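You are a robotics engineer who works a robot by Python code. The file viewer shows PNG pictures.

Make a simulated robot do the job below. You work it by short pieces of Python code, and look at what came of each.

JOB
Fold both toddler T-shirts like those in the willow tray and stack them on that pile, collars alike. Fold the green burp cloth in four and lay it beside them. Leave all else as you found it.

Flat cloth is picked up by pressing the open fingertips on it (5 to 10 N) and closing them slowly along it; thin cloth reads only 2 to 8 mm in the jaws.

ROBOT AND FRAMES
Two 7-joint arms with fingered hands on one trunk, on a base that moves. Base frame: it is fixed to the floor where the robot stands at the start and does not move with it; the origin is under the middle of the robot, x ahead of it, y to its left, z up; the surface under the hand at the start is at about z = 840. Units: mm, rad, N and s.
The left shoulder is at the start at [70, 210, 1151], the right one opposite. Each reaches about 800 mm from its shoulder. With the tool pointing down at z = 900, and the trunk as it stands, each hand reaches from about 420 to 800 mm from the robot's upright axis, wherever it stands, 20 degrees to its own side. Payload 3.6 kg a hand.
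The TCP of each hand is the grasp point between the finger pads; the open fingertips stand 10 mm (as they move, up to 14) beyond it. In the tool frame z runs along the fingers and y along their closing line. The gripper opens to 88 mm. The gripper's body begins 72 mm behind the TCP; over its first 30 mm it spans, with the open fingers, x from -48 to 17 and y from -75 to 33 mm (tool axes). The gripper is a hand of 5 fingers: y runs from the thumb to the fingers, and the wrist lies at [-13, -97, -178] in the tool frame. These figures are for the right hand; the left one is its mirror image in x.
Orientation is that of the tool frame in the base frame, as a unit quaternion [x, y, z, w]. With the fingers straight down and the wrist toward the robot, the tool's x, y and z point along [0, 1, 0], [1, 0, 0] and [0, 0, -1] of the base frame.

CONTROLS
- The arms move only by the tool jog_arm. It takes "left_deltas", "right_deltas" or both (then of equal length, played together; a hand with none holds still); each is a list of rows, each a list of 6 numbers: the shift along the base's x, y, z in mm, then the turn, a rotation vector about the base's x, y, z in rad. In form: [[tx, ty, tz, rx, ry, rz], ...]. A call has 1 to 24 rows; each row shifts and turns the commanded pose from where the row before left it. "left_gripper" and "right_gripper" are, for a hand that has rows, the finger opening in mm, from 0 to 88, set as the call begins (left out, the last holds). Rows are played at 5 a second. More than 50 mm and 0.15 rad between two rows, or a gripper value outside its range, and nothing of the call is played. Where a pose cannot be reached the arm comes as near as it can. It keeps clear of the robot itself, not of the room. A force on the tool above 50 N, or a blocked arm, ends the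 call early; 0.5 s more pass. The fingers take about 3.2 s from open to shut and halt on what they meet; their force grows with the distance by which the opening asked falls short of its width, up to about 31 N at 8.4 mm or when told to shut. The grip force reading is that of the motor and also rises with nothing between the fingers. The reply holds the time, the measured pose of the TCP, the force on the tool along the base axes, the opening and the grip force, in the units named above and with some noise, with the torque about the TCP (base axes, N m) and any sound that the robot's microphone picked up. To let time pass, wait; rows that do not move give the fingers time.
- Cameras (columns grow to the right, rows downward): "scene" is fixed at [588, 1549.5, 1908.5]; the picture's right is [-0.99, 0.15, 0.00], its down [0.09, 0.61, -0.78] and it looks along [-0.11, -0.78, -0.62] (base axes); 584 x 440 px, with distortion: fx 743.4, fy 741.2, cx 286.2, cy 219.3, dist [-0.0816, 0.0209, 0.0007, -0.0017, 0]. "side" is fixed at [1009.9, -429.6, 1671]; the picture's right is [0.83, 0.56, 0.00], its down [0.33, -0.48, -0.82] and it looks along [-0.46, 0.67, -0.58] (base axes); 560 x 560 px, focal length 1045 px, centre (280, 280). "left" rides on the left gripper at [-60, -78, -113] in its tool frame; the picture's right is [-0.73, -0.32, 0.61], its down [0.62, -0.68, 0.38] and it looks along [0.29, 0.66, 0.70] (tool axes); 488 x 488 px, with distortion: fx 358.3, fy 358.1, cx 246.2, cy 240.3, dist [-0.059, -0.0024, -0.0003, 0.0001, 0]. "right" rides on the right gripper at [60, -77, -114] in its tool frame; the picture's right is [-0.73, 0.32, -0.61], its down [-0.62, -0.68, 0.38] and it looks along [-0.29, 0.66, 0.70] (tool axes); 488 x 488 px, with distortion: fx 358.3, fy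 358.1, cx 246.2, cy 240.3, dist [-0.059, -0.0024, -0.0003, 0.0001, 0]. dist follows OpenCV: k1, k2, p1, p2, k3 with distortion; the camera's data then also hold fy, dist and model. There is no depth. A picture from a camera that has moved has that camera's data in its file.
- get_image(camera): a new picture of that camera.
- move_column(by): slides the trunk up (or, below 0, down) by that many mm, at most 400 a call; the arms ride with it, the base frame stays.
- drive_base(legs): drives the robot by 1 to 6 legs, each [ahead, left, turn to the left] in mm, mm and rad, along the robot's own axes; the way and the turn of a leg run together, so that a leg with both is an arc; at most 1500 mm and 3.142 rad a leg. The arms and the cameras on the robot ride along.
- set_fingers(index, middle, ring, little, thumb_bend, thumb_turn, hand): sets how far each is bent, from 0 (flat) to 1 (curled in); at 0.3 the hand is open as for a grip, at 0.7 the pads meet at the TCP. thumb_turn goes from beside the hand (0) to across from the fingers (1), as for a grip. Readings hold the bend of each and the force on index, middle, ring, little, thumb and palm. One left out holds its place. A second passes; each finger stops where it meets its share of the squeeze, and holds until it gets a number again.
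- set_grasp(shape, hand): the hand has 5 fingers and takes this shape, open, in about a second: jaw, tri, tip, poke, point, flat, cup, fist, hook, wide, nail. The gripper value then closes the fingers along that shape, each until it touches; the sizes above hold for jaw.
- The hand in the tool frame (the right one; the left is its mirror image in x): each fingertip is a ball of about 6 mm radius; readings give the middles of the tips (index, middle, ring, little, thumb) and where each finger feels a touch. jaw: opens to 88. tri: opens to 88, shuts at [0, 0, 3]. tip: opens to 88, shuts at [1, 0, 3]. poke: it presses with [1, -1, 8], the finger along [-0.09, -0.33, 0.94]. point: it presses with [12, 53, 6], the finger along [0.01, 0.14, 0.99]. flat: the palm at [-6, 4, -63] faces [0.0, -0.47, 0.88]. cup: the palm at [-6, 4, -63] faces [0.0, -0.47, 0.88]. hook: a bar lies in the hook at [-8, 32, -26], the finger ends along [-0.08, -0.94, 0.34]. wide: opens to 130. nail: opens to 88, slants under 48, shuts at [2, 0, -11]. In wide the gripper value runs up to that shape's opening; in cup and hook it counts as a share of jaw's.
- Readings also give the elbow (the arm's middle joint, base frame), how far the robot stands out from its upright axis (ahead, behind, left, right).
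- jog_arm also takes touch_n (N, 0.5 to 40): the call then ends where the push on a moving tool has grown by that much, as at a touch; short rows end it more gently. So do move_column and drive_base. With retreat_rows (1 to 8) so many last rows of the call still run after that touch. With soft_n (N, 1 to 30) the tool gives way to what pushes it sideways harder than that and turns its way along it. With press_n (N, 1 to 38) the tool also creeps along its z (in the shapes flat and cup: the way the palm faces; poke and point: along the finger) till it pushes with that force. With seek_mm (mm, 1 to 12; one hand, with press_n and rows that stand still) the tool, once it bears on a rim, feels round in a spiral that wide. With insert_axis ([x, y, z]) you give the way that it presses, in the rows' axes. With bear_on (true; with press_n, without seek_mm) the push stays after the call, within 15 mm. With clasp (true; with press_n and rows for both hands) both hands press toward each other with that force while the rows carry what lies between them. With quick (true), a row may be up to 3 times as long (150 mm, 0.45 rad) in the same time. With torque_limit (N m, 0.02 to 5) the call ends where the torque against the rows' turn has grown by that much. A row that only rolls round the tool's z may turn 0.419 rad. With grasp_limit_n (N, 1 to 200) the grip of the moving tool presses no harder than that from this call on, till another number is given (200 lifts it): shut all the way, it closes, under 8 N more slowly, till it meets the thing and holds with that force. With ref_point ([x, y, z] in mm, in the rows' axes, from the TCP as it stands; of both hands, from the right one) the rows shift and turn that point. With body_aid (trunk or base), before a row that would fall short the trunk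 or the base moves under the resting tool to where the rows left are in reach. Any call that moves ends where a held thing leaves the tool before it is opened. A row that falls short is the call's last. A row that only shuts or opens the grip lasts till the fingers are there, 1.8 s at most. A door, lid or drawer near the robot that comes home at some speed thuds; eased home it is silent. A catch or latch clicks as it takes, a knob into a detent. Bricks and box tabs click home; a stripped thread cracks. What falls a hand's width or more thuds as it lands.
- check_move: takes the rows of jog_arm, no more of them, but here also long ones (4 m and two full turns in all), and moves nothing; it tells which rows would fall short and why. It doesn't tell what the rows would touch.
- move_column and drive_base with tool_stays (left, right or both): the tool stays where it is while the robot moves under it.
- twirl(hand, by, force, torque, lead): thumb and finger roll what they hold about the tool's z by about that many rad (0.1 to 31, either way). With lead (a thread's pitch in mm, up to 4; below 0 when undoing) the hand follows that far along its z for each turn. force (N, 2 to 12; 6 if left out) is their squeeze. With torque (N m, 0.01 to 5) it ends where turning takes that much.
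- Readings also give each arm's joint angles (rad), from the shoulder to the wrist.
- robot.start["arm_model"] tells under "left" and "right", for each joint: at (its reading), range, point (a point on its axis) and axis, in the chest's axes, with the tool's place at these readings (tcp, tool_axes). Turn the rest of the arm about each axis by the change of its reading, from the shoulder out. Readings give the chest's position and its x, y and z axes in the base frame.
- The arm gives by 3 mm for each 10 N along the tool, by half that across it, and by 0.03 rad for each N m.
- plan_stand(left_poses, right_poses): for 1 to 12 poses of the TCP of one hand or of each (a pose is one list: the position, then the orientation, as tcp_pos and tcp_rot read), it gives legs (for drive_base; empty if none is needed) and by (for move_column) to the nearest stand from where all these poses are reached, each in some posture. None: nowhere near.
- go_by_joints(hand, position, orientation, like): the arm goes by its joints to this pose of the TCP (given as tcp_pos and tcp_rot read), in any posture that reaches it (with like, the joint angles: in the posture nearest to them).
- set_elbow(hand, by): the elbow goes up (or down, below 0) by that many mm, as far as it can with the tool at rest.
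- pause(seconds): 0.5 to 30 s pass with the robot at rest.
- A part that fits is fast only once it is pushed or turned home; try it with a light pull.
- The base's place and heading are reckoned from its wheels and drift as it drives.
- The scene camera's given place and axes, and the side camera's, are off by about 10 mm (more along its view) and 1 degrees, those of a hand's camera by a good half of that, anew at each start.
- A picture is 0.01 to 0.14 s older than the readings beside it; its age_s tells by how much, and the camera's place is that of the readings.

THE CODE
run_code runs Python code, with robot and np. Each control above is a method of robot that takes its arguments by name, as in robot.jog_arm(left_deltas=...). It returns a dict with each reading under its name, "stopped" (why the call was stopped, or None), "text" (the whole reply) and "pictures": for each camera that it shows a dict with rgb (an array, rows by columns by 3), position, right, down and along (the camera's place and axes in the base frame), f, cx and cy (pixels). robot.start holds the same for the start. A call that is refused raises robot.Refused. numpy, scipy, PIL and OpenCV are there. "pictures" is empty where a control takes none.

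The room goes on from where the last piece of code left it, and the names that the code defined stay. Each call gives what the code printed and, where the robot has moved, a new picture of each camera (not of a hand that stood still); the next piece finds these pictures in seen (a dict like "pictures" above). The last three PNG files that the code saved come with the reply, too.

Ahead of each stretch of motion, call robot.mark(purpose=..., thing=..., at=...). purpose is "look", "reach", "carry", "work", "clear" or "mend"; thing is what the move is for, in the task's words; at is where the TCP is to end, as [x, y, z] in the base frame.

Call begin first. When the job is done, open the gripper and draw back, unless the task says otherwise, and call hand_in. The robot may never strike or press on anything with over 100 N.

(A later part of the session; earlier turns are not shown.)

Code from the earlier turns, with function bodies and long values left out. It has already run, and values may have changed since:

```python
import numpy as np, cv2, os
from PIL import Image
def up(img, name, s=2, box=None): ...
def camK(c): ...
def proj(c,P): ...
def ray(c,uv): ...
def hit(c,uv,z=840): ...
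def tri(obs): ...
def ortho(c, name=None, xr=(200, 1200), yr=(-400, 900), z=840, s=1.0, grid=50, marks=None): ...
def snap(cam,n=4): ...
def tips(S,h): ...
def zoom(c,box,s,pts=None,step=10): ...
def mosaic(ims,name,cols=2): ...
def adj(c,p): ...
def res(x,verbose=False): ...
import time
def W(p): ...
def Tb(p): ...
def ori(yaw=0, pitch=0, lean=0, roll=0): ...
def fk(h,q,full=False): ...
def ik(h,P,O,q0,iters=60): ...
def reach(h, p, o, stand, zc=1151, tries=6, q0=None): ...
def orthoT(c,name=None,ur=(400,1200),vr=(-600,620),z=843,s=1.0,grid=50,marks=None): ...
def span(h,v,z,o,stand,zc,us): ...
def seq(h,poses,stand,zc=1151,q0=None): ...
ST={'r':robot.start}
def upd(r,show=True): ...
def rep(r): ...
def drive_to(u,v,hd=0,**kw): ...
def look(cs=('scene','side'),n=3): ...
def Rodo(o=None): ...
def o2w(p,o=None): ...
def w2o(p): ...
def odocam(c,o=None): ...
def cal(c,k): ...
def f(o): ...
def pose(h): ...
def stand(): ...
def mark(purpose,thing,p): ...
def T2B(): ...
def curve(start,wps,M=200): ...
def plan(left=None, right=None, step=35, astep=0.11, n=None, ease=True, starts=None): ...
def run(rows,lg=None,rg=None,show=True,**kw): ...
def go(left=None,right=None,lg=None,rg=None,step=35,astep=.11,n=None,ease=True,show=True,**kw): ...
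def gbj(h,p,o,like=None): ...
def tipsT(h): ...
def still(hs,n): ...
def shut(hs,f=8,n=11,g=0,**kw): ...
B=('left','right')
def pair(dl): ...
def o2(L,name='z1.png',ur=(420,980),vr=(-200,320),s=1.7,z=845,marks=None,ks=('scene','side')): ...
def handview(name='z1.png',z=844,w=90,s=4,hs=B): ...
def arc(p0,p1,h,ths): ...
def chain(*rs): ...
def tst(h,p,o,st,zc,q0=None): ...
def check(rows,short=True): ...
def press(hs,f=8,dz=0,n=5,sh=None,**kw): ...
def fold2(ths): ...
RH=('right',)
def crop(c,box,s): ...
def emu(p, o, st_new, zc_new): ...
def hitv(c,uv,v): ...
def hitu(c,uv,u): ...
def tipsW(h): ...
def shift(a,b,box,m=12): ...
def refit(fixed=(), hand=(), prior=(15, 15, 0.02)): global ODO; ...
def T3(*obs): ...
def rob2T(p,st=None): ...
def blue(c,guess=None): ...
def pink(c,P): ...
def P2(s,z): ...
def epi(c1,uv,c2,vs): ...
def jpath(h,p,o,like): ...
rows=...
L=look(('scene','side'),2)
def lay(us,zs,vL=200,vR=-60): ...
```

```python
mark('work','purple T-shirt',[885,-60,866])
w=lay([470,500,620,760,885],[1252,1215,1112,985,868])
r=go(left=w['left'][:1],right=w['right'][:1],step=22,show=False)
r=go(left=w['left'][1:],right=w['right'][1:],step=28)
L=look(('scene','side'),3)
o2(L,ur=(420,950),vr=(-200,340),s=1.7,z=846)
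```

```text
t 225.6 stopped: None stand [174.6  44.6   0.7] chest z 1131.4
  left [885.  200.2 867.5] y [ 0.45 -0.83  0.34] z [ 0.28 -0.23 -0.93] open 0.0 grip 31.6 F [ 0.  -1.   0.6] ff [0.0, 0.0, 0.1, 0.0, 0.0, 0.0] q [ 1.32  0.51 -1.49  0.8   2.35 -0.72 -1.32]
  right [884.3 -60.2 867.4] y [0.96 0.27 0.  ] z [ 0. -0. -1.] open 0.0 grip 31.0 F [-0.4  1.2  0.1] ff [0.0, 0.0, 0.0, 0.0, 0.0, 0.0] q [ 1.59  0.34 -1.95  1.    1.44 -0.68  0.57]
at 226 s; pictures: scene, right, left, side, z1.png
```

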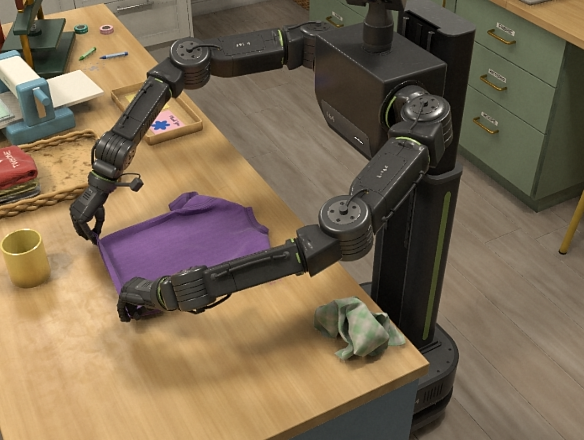

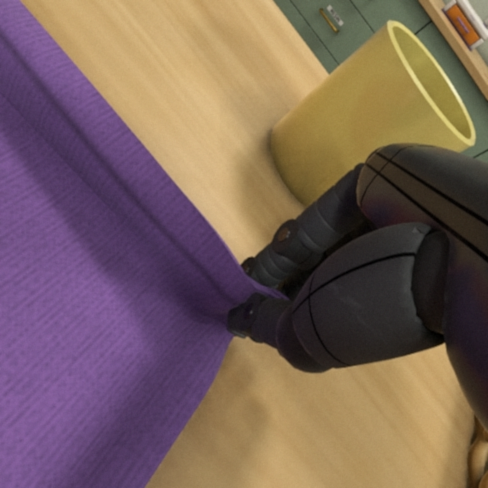

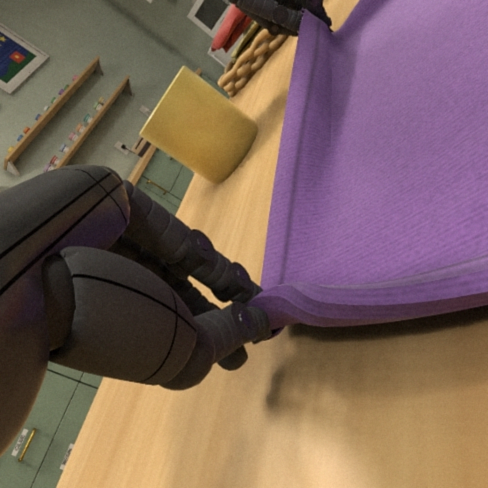

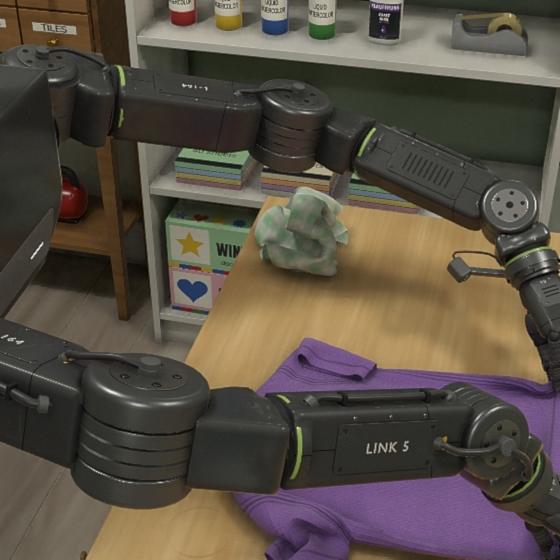

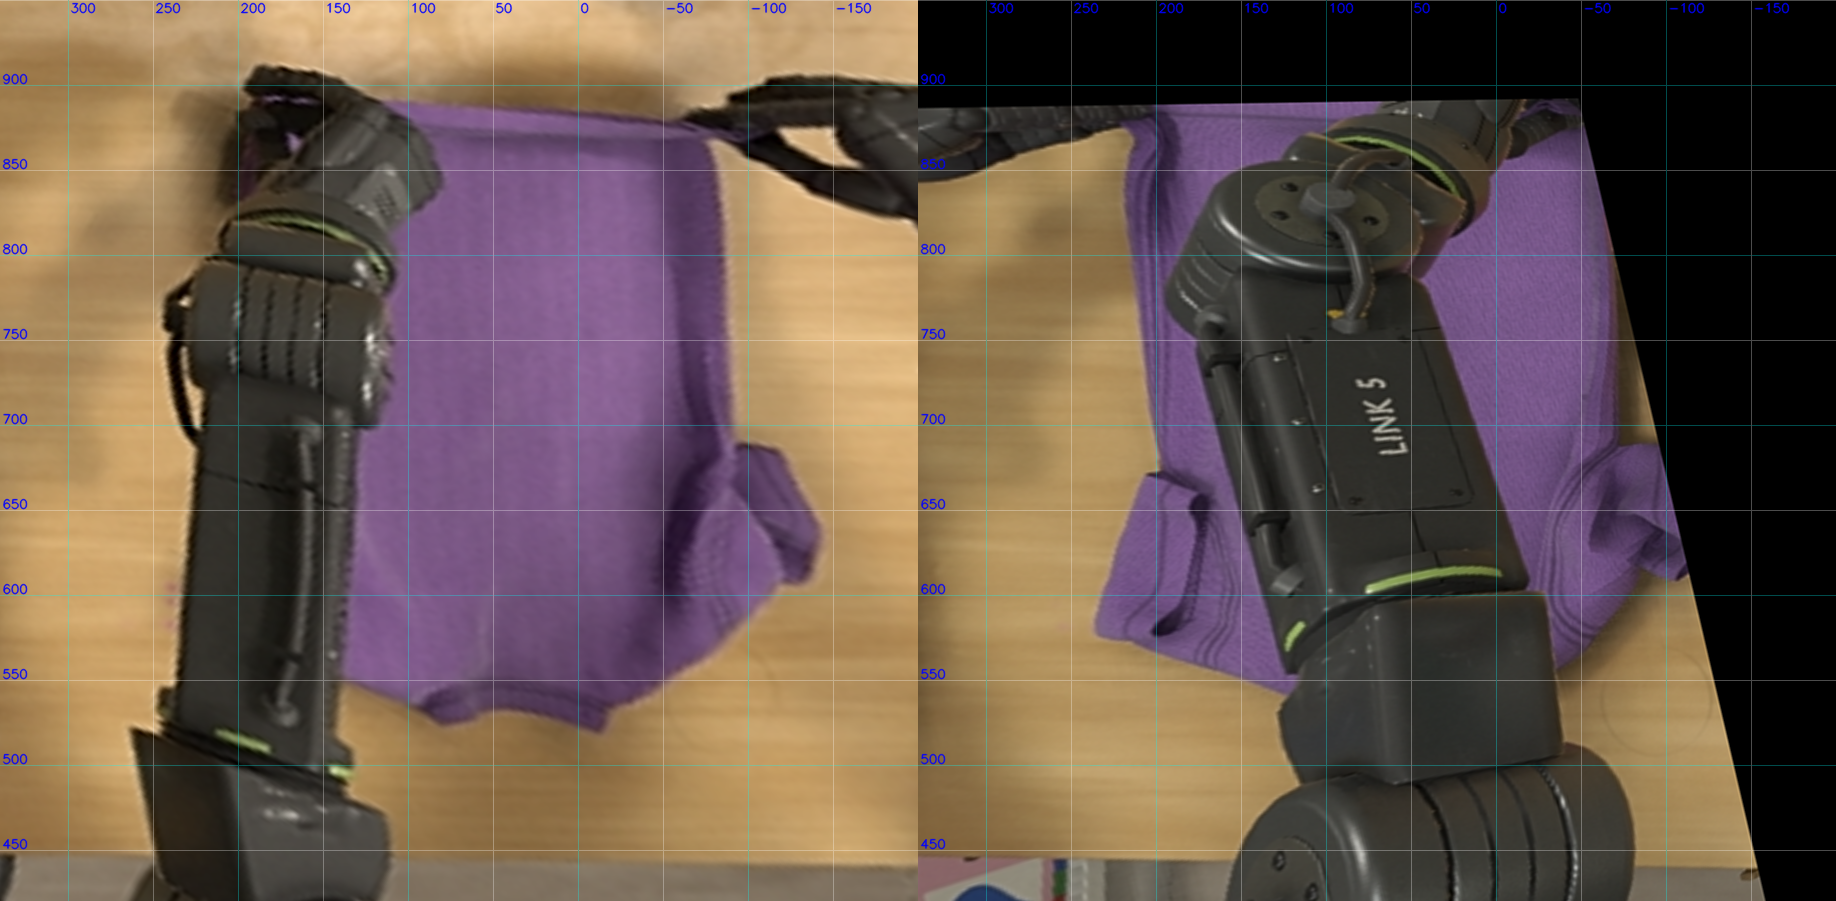

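```python
oL=pose('left')[1]; oR=pose('right')[1]
mark('clear','purple T-shirt',[780,-150,960])
r=go(left=[([887,202,860],oL)],right=[([887,-61,860],oR)],n=2,ease=False,show=False)
r=go(left=[([890,212,860],oL)],right=[([896,-63,860],oR)],n=5,ease=False,lg=26,rg=26,show=False)
rows=plan(left=[([893,236,868],oL),([880,262,925],ori(-62,10,8)),([850,330,1010],ori(-60,0,8))],right=[([908,-72,870],oR),([880,-100,930],ori(25)),([740,-240,1000],ori(45))],step=35)
if check(rows):
    r=run(rows)
    L=look(('scene','side'),4)
    o2(L,ur=(470,950),vr=(-200,300),s=1.85,z=846)
```

```text
rows 12 every row is in reach
t 231.2 stopped: None stand [174.7  44.6   0.7] chest z 1131.4
  left [ 849.7  329.9 1011.1] y [ 0.5  -0.87  0.01] z [ 0.12  0.06 -0.99] open 25.4 grip 0.1 F [-0.2 -0.8  0.4] ff [0.0, 0.0, 0.0, 0.1, 0.0, 0.0] q [ 1.73  0.69 -1.7   0.86  2.14 -1.14 -1.03]
  right [ 739.6 -240.9  999.7] y [0.71 0.7  0.  ] z [-0.    0.01 -1.  ] open 27.3 grip 0.0 F [0.6 0.3 0.4] ff [0.0, 0.1, 0.1, 0.1, 0.0, 0.1] q [ 1.78  1.13 -1.71  1.62  1.87 -1.   -0.34]
at 231 s; pictures: scene, right, left, side, z1.png
```

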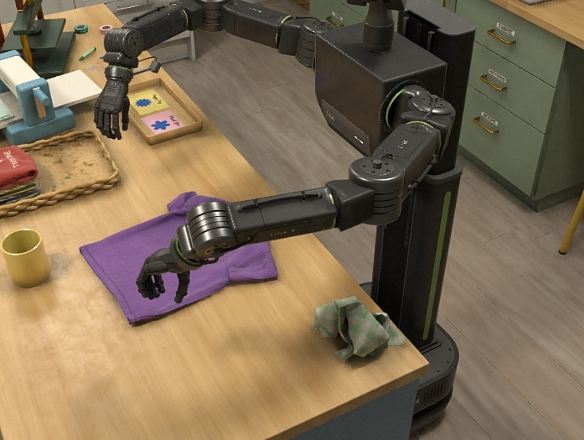

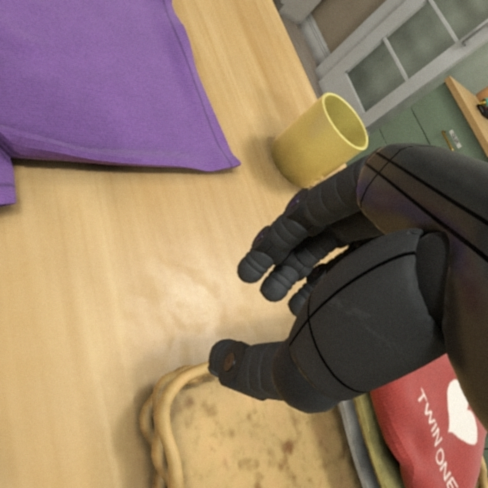

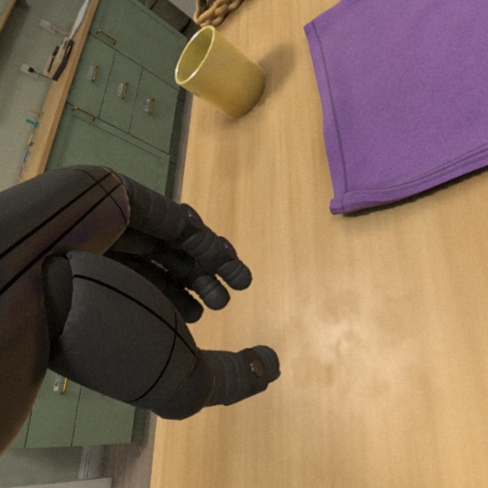

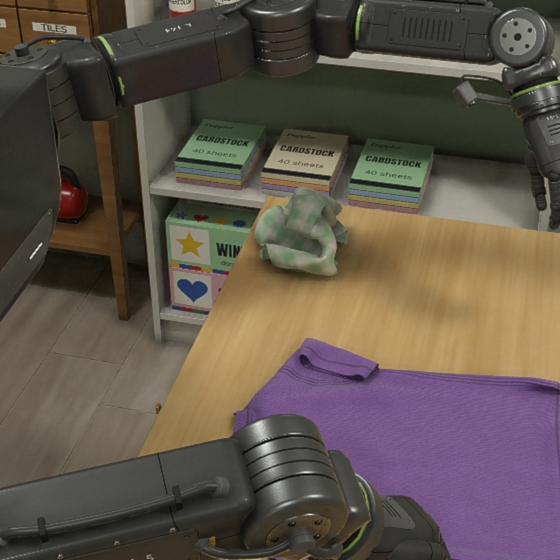

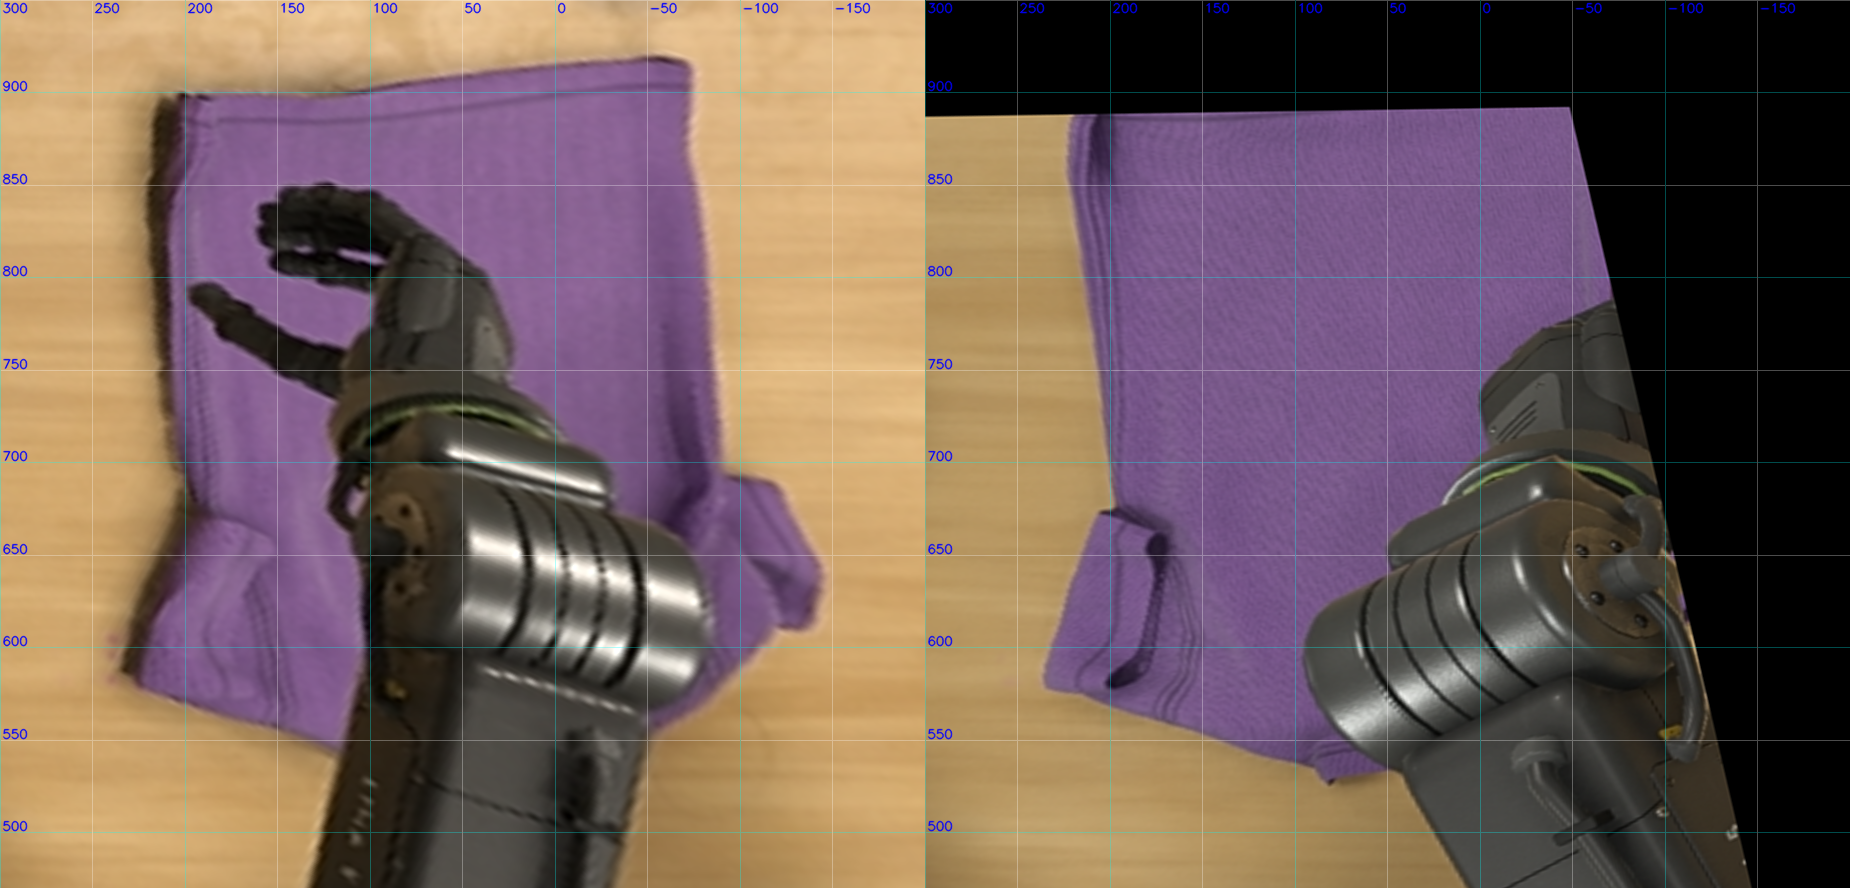

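```python
oL=ori(-75); oR=ori(72,0,-10)
mark('reach','purple T-shirt',[886,-52,852])
rows=plan(left=[([700,90,985],ori(-68,0,3)),([635,-105,915],oL)],right=[([840,-130,930],ori(60,0,-6)),([886,-51,872],oR)],step=40)
rows2=plan(right=[([886,-51,850],oR),([889,-20,885],oR),([883,25,866],oR)],left=[([635,-120,851],oL),([635,-30,950],oL),([620,80,875],oL)],starts={'right':([886,-51,872],oR),'left':([635,-105,915],oL)})
if check(chain(rows,rows2)):
    r=run(rows,lg=33,rg=30); handview(z=848)
```

```text
rows 29 every row is in reach
t 235.9 stopped: None stand [174.7  44.6   0.7] chest z 1131.2
  left [ 634.5 -104.9  914.7] y [ 0.26 -0.96 -0.  ] z [-0.  0. -1.] open 30.8 grip 0.1 F [-0.6  0.1 -0.1] ff [0.1, 0.0, 0.0, 0.0, 0.1, 0.1] q [ 1.8   0.1  -1.96  1.61  1.68 -0.57  0.19]
  right [886.6 -49.9 872.6] y [0.3  0.95 0.  ] z [ 0.17 -0.05 -0.98] open 30.4 grip 0.0 F [-0.2  0.2  0.3] ff [0.0, 0.0, 0.0, 0.0, 0.0, 0.0] q [ 1.43  0.21 -1.54  0.53  2.   -0.97 -1.18]
at 236 s; pictures: scene, right, left, side, z1.png
```

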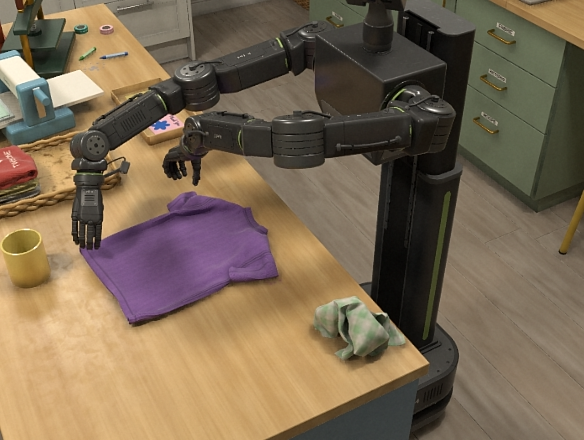

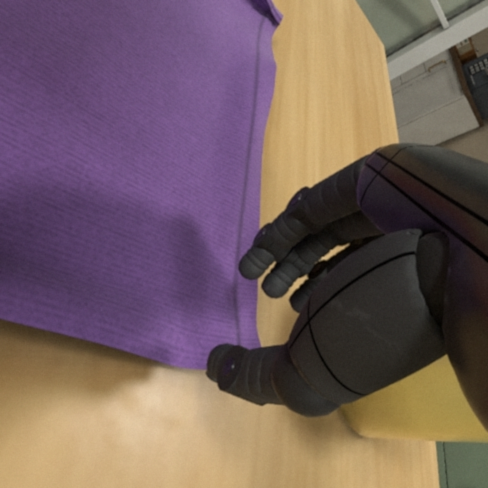

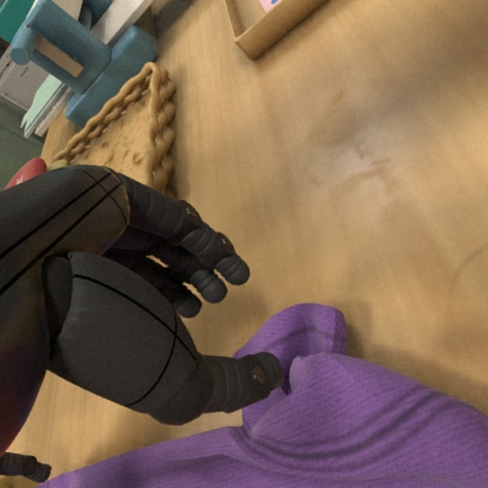

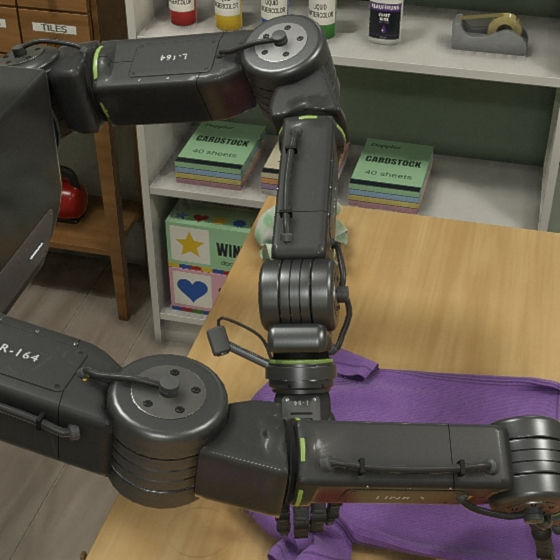

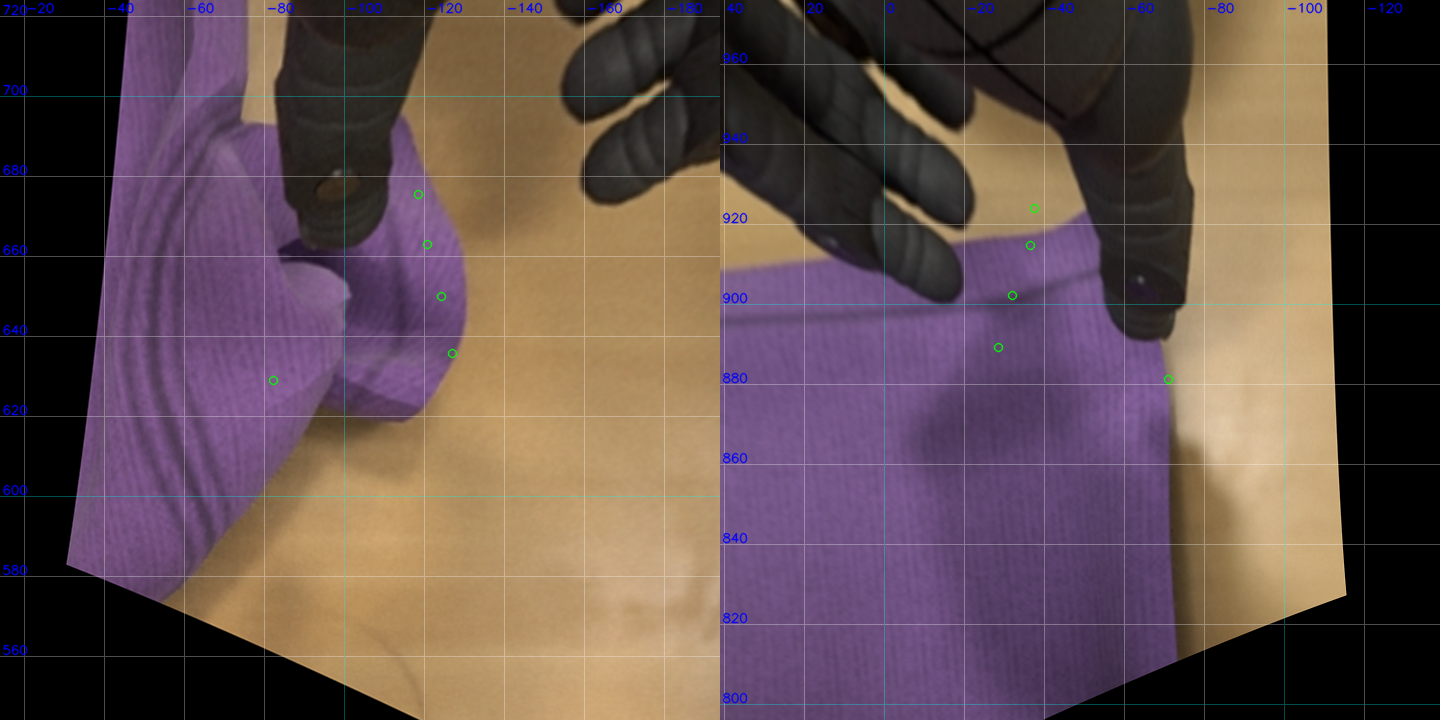

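```python
L=look(('scene','side','left'),4)
g=lambda im: np.clip(im*1.3,0,255).astype(np.uint8)
mosaic([g(zoom(L['scene'],(160,180,230,230),10)),g(zoom(L['left'],(220,290,400,440),3.9)),g(zoom(L['side'],(250,500,370,560),5.8))],'z1.png')
```

```text
at 236 s; pictures: z1.png
```

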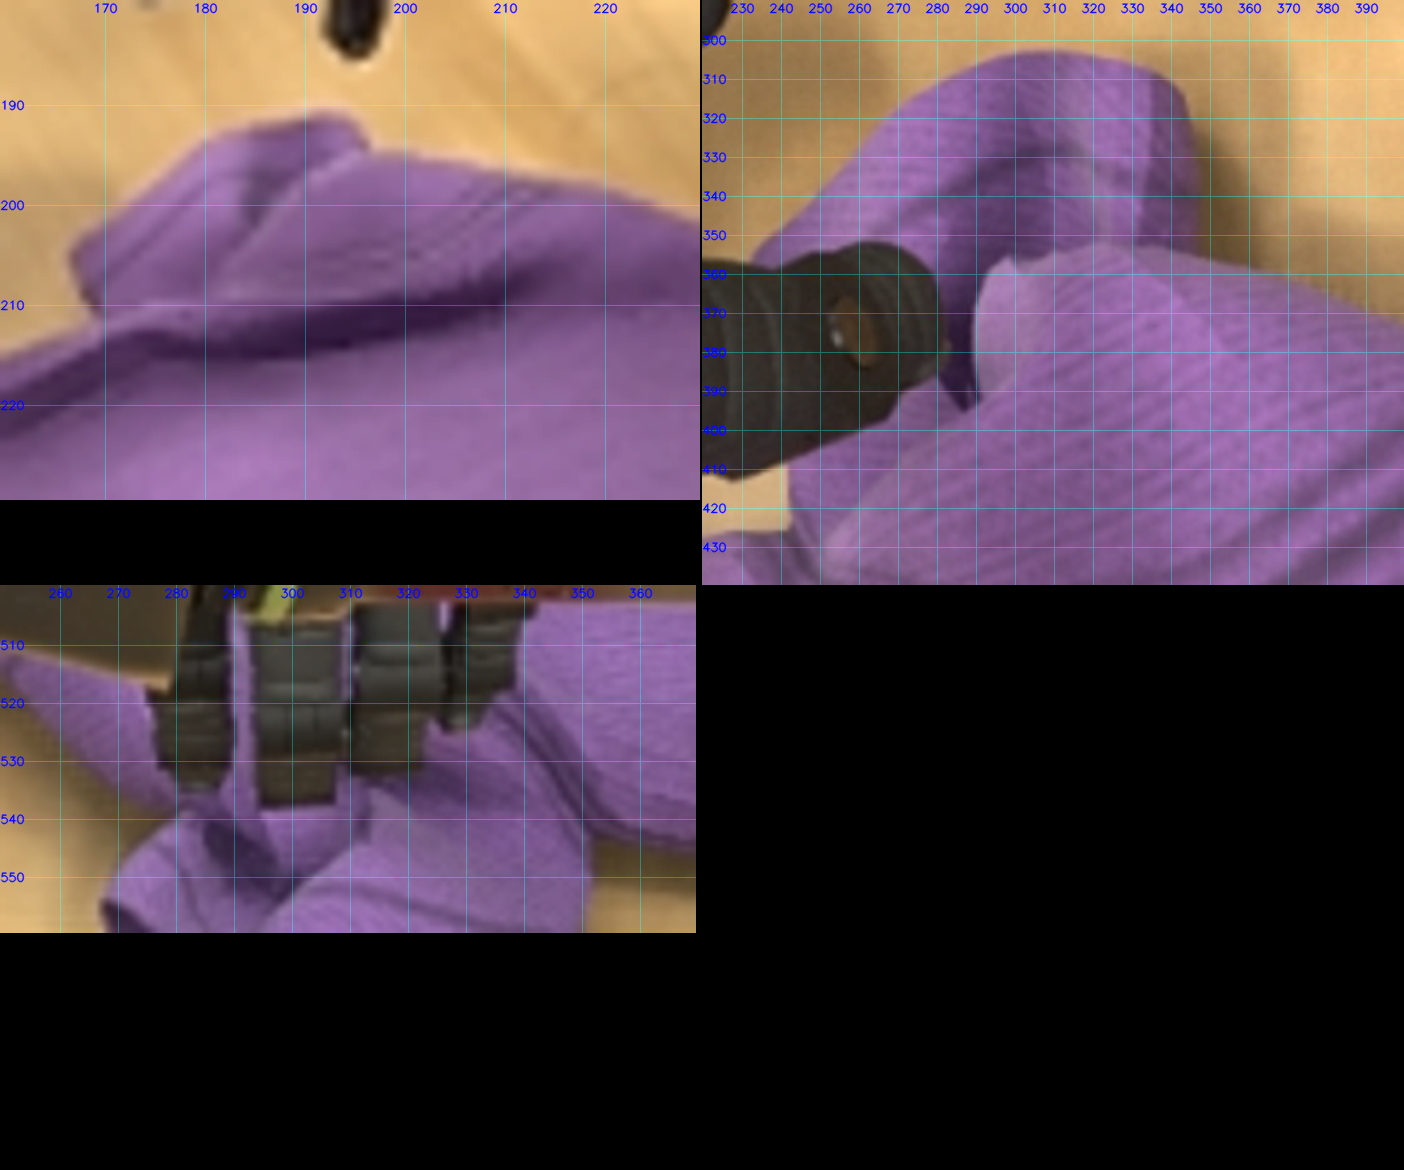

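```python
print('top corner',T3((L['left'],(343,313)),(L['scene'],(194.5,191.5)),(L['side'],(267.5,554))))
print('mid',T3((L['left'],(280,311)),(L['scene'],(180,194))),'low corner',T3((L['left'],(233,356)),(L['scene'],(166.5,205))))
print('hump',T3((L['left'],(330,353)),(L['scene'],(197,195)),(L['side'],(284,539))), T3((L['left'],(297,357)),(L['scene'],(187,201)),(L['side'],(300,551))))
print('pit',T3((L['left'],(243,426)),(L['side'],(351,543))))
```

```text
top corner ([615.0, -115.0, 858.0], [3.1, 2.8, 1.6])
mid ([650.0, -126.0, 859.0], [0.3, 0.3]) low corner ([691.0, -112.0, 851.0], [0.8, 0.8])
hump ([624.0, -95.0, 862.0], [2.2, 4.7, 3.9]) ([645.0, -100.0, 853.0], [2.7, 1.1, 2.0])
pit ([691.0, -75.0, 848.0], [1.8, 1.8])
at 236 s; pictures: none, as the robot has not moved
```

```python
oL=ori(-88)
r=go(left=[([633,-123,880],oL),([633,-124,864],oL)],right=[([887,-48,868],oR),([887,-47,863],oR)],step=18,show=False)
r=press(B,7,8,6)
r=shut(B,7,7)
for h in B: print(ST['r'][h+'_fingertips'])
```

```text
t 239.8 stopped: None stand [174.7  44.6   0.7] chest z 1131.0
  left [ 633.1 -124.1  851. ] y [ 0.03 -1.   -0.  ] z [-0.  0. -1.] open 31.2 grip 0.1 F [ 0.3 -0.6  6.9] ff [0.0, 0.0, 0.1, 0.0, 0.1, 0.1] q [ 1.57  0.03 -1.9   1.4   1.82 -0.62 -0.31]
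  right [888.  -47.4 852.1] y [0.31 0.95 0.01] z [ 0.17 -0.05 -0.98] open 29.6 grip 0.0 F [0.2 0.6 9.8] ff [0.1, 0.1, 0.1, 0.0, 0.0, 0.0] q [ 1.39  0.13 -1.5   0.38  2.01 -0.97 -1.27]
t 243.0 stopped: None stand [174.6  44.6   0.7] chest z 1131.1
  left [ 632.5 -123.7  850.3] y [ 0.03 -1.    0.01] z [-0.   -0.01 -1.  ] open 0.0 grip 31.4 F [-0.7  0.8  8. ] ff [0.1, 5.2, 0.0, 0.0, 0.1, 0.0] q [ 1.56  0.04 -1.89  1.41  1.81 -0.62 -0.3 ]
  right [887.4 -47.2 852.5] y [ 0.31  0.95 -0.  ] z [ 0.17 -0.06 -0.98] open 0.0 grip 31.2 F [-0.1 -1.   7.2] ff [0.1, 0.0, 0.0, 0.0, 0.0, 0.0] q [ 1.39  0.14 -1.51  0.4   2.   -0.97 -1.25]
[[-4.8, -1.9, 2.4], [10.1, 2.6, 4.4], [23.2, -1.6, 0.6], [34.9, 0.5, -10.4], [2.9, -4.0, 0.8]]
[[6.2, 3.8, 4.3], [-9.4, -0.4, 3.8], [-23.2, -2.0, -0.2], [-35.7, 0.6, -10.4], [-0.1, -4.7, 2.6]]
at 243 s; pictures: scene, right, left, side
```

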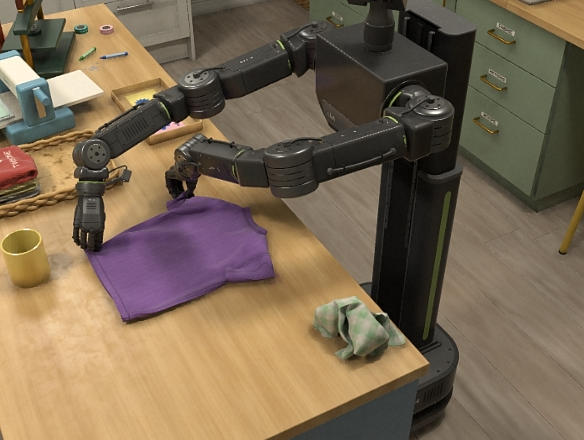

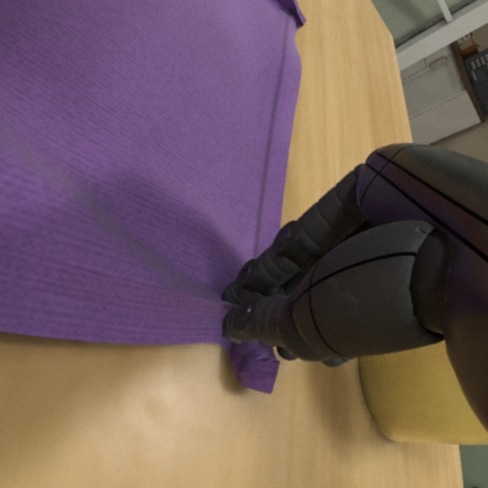

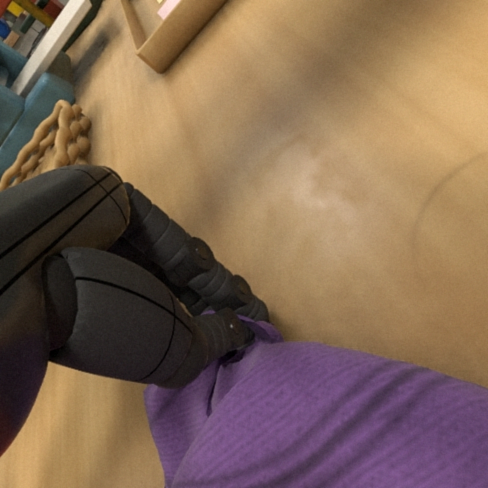

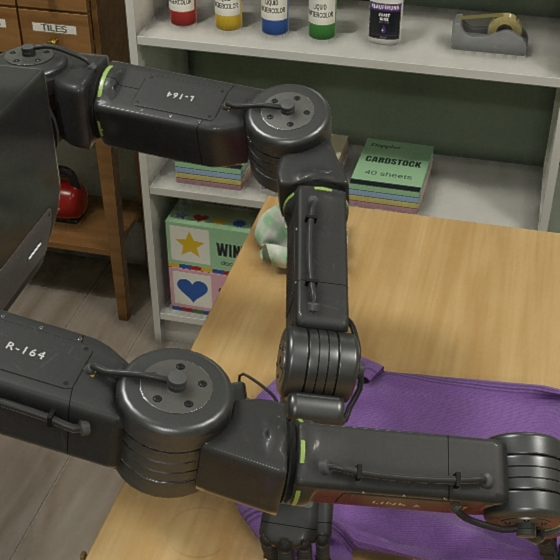

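```python
mark('work','purple T-shirt',[622,72,872])
r=go(left=[([632,-138,890],oL),([630,-110,940],oL),([627,-50,962],oL)],right=[([887,-46,865],oR),([886,-36,880],oR),([885,-20,888],oR)],step=18)
L=look(('scene','side','left','right'),2)
mosaic([crop(L['scene'],(70,140,290,330),4),crop(L['left'],(120,200,488,488),2.4)],'z1.png')
```

```text
t 245.9 stopped: None stand [174.7  44.6   0.7] chest z 1132.1
  left [628.  -49.6 958.8] y [ 0.04 -1.   -0.  ] z [ 0.  0. -1.] open 0.0 grip 31.0 F [-0.3 -0.5  0.2] ff [0.0, 0.0, 0.1, 0.1, 0.0, 0.0] q [ 1.77  0.31 -1.79  1.7   1.9  -0.76 -0.26]
  right [885.6 -20.3 884.9] y [0.31 0.95 0.  ] z [ 0.16 -0.05 -0.99] open 0.0 grip 30.9 F [-0.3 -0.1  0.7] ff [0.1, 0.0, 0.0, 0.0, 0.2, 0.0] q [ 1.44  0.15 -1.52  0.5   1.96 -0.98 -1.12]
at 246 s; pictures: scene, right, left, side, z1.png
```

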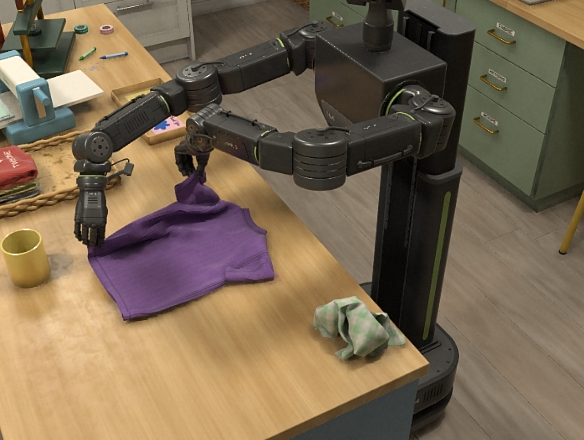

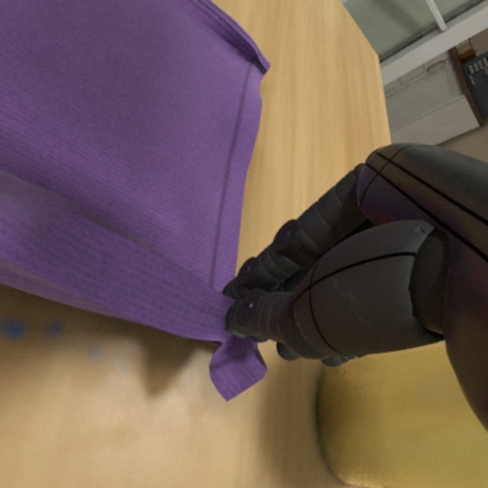

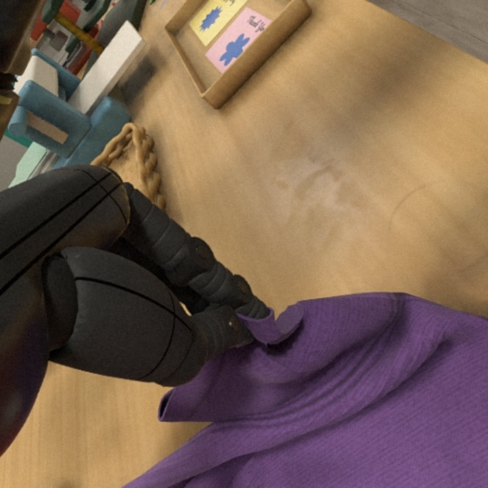

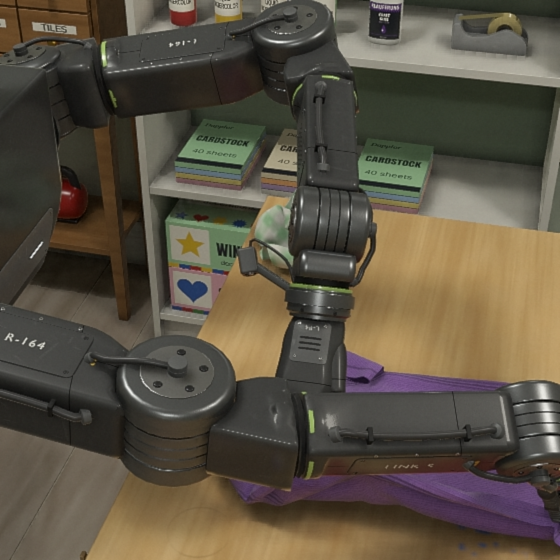

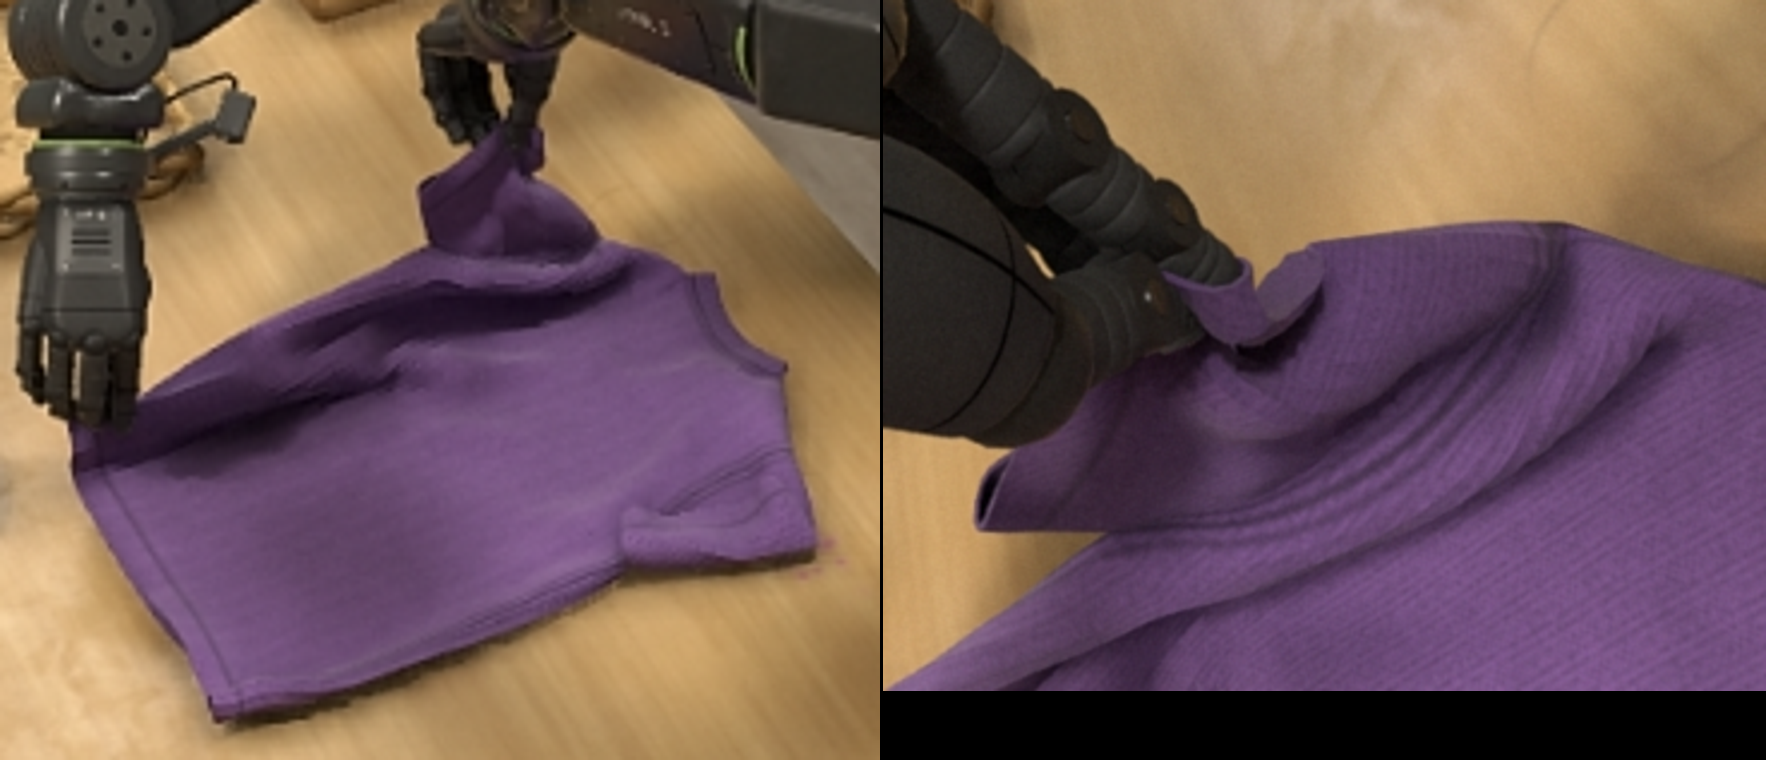

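```python
r=go(left=[([622,10,940],oL),([617,50,905],oL),([615,66,874],oL)],right=[([884,-3,884],oR),([883,10,876],oR),([883,16,867],oR)],step=18)
L=look(('scene','side'),3)
o2(L,ur=(470,950),vr=(-150,280),s=2.1,z=850)
```

```text
t 249.8 stopped: None stand [174.7  44.6   0.7] chest z 1131.0
  left [615.1  66.  874.4] y [ 0.03 -1.   -0.  ] z [ 0.  0. -1.] open 0.0 grip 31.0 F [-0.1 -0.4  0.3] ff [0.0, 0.0, 0.0, 0.1, 0.1, 0.1] q [ 1.63  0.65 -1.89  1.91  1.79 -0.68 -0.45]
  right [882.6  15.9 866.8] y [ 0.31  0.95 -0.  ] z [ 0.16 -0.05 -0.98] open 0.0 grip 30.4 F [-0.2  0.3  0.2] ff [0.0, 0.1, 0.0, 0.1, 0.0, 0.0] q [ 1.41  0.05 -1.51  0.42  1.93 -0.94 -1.11]
at 250 s; pictures: scene, right, left, side, z1.png
```

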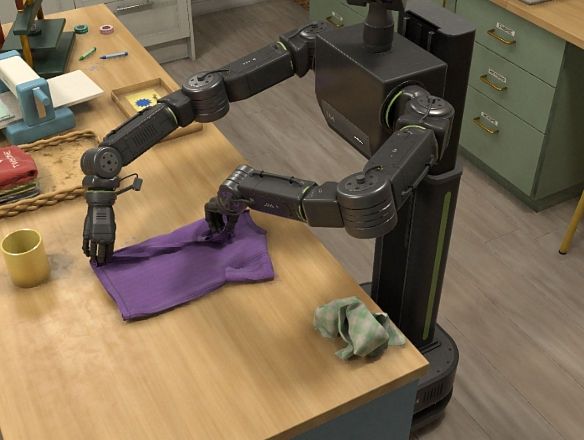

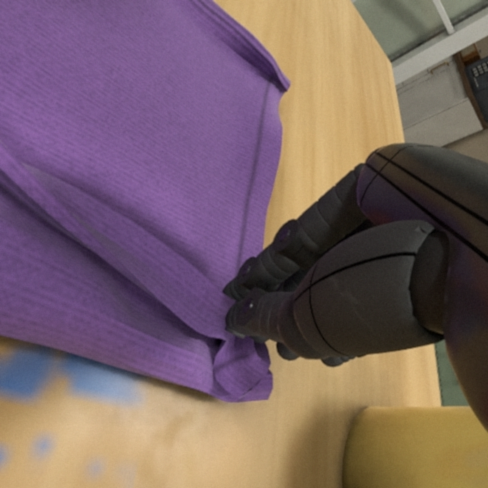

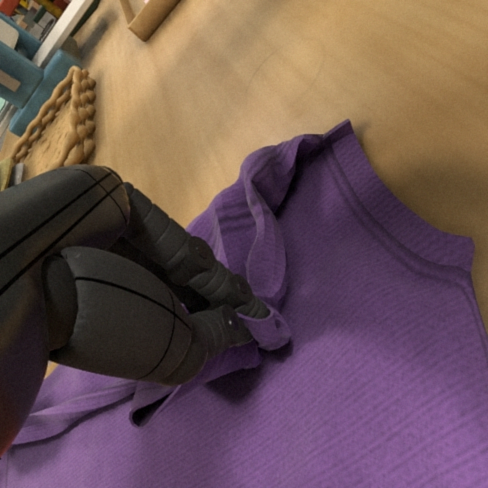

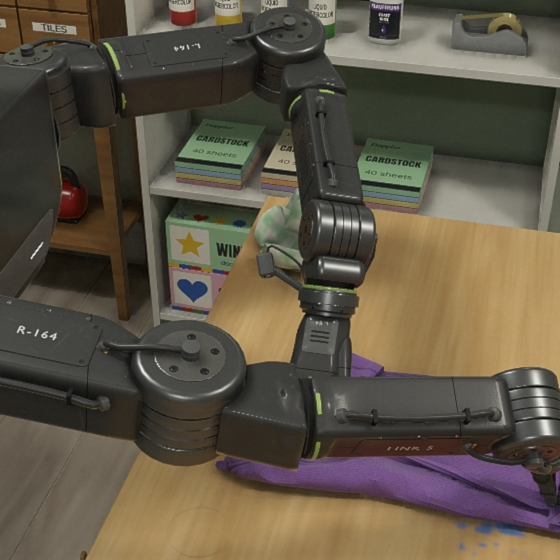

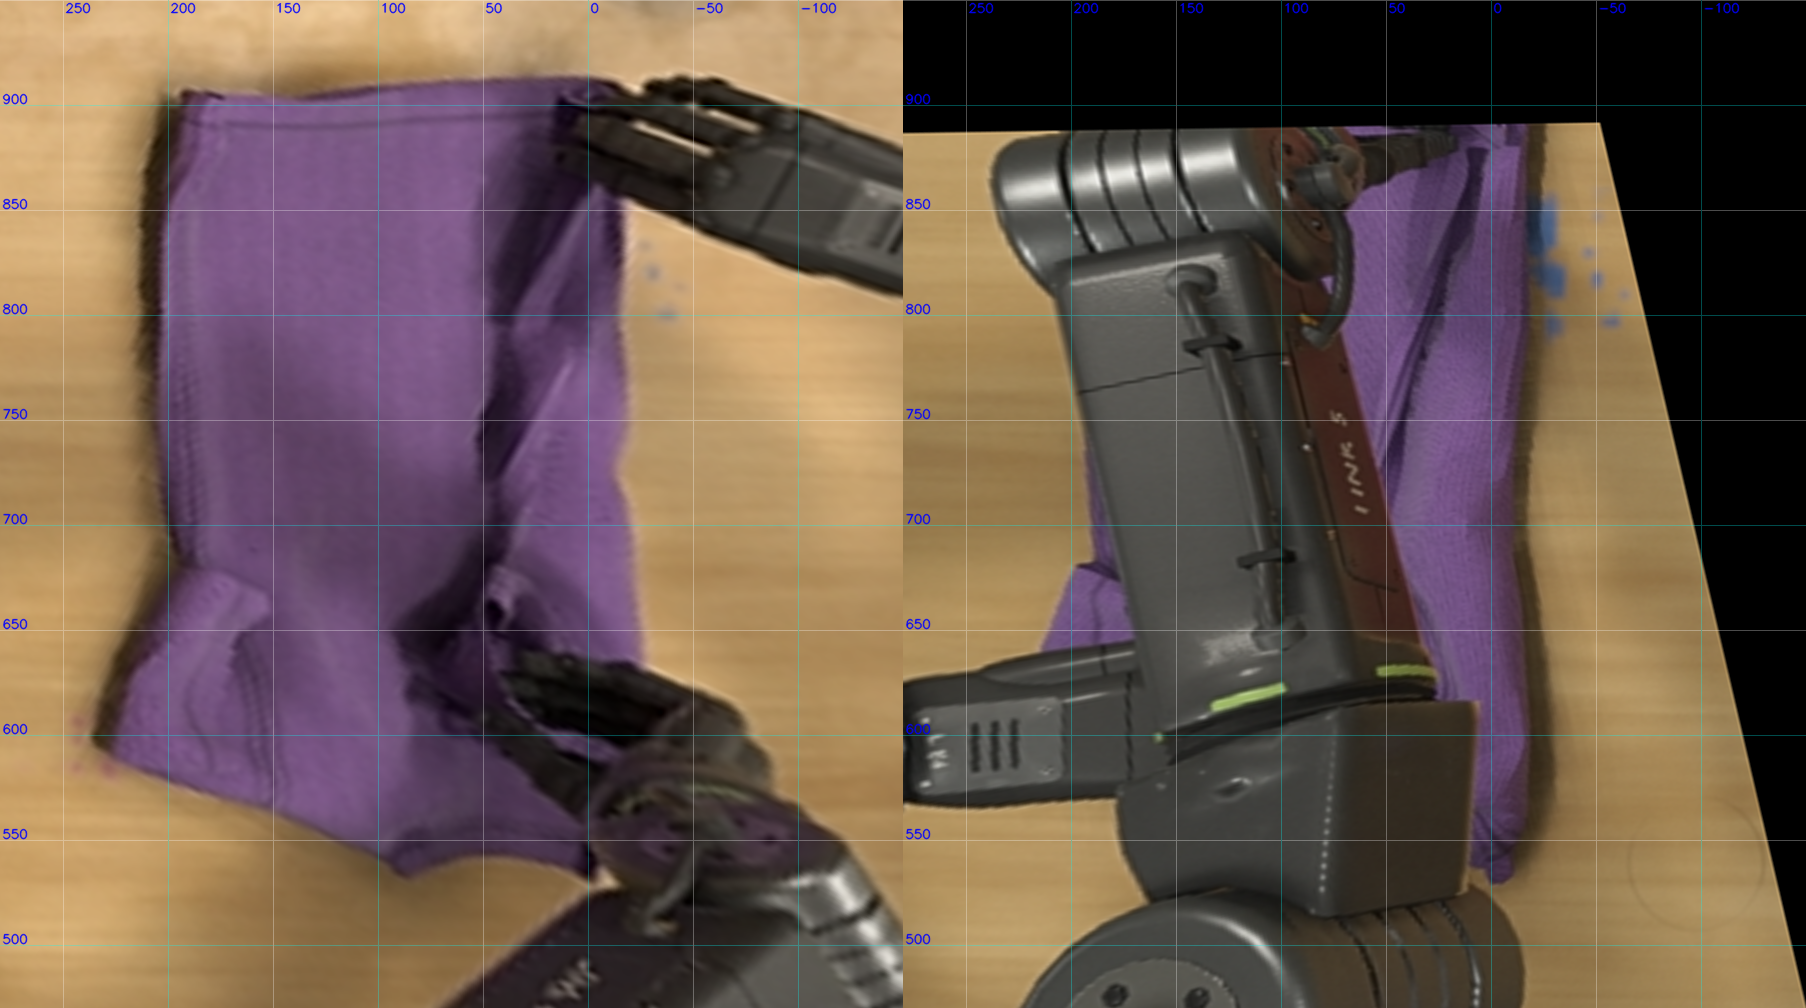

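```python
L=look(('scene','left','right'),4)
Image.fromarray(g(crop(L['left'],(0,100,488,470),3.2))).save('z1.png')
Image.fromarray(g(crop(L['scene'],(80,190,290,330),7))).save('z2.png')
orthoT(L['left'],'z3.png',(510,730),(-60,140),850,4,20)
```

```text
at 250 s; pictures: z1.png, z2.png, z3.png
```

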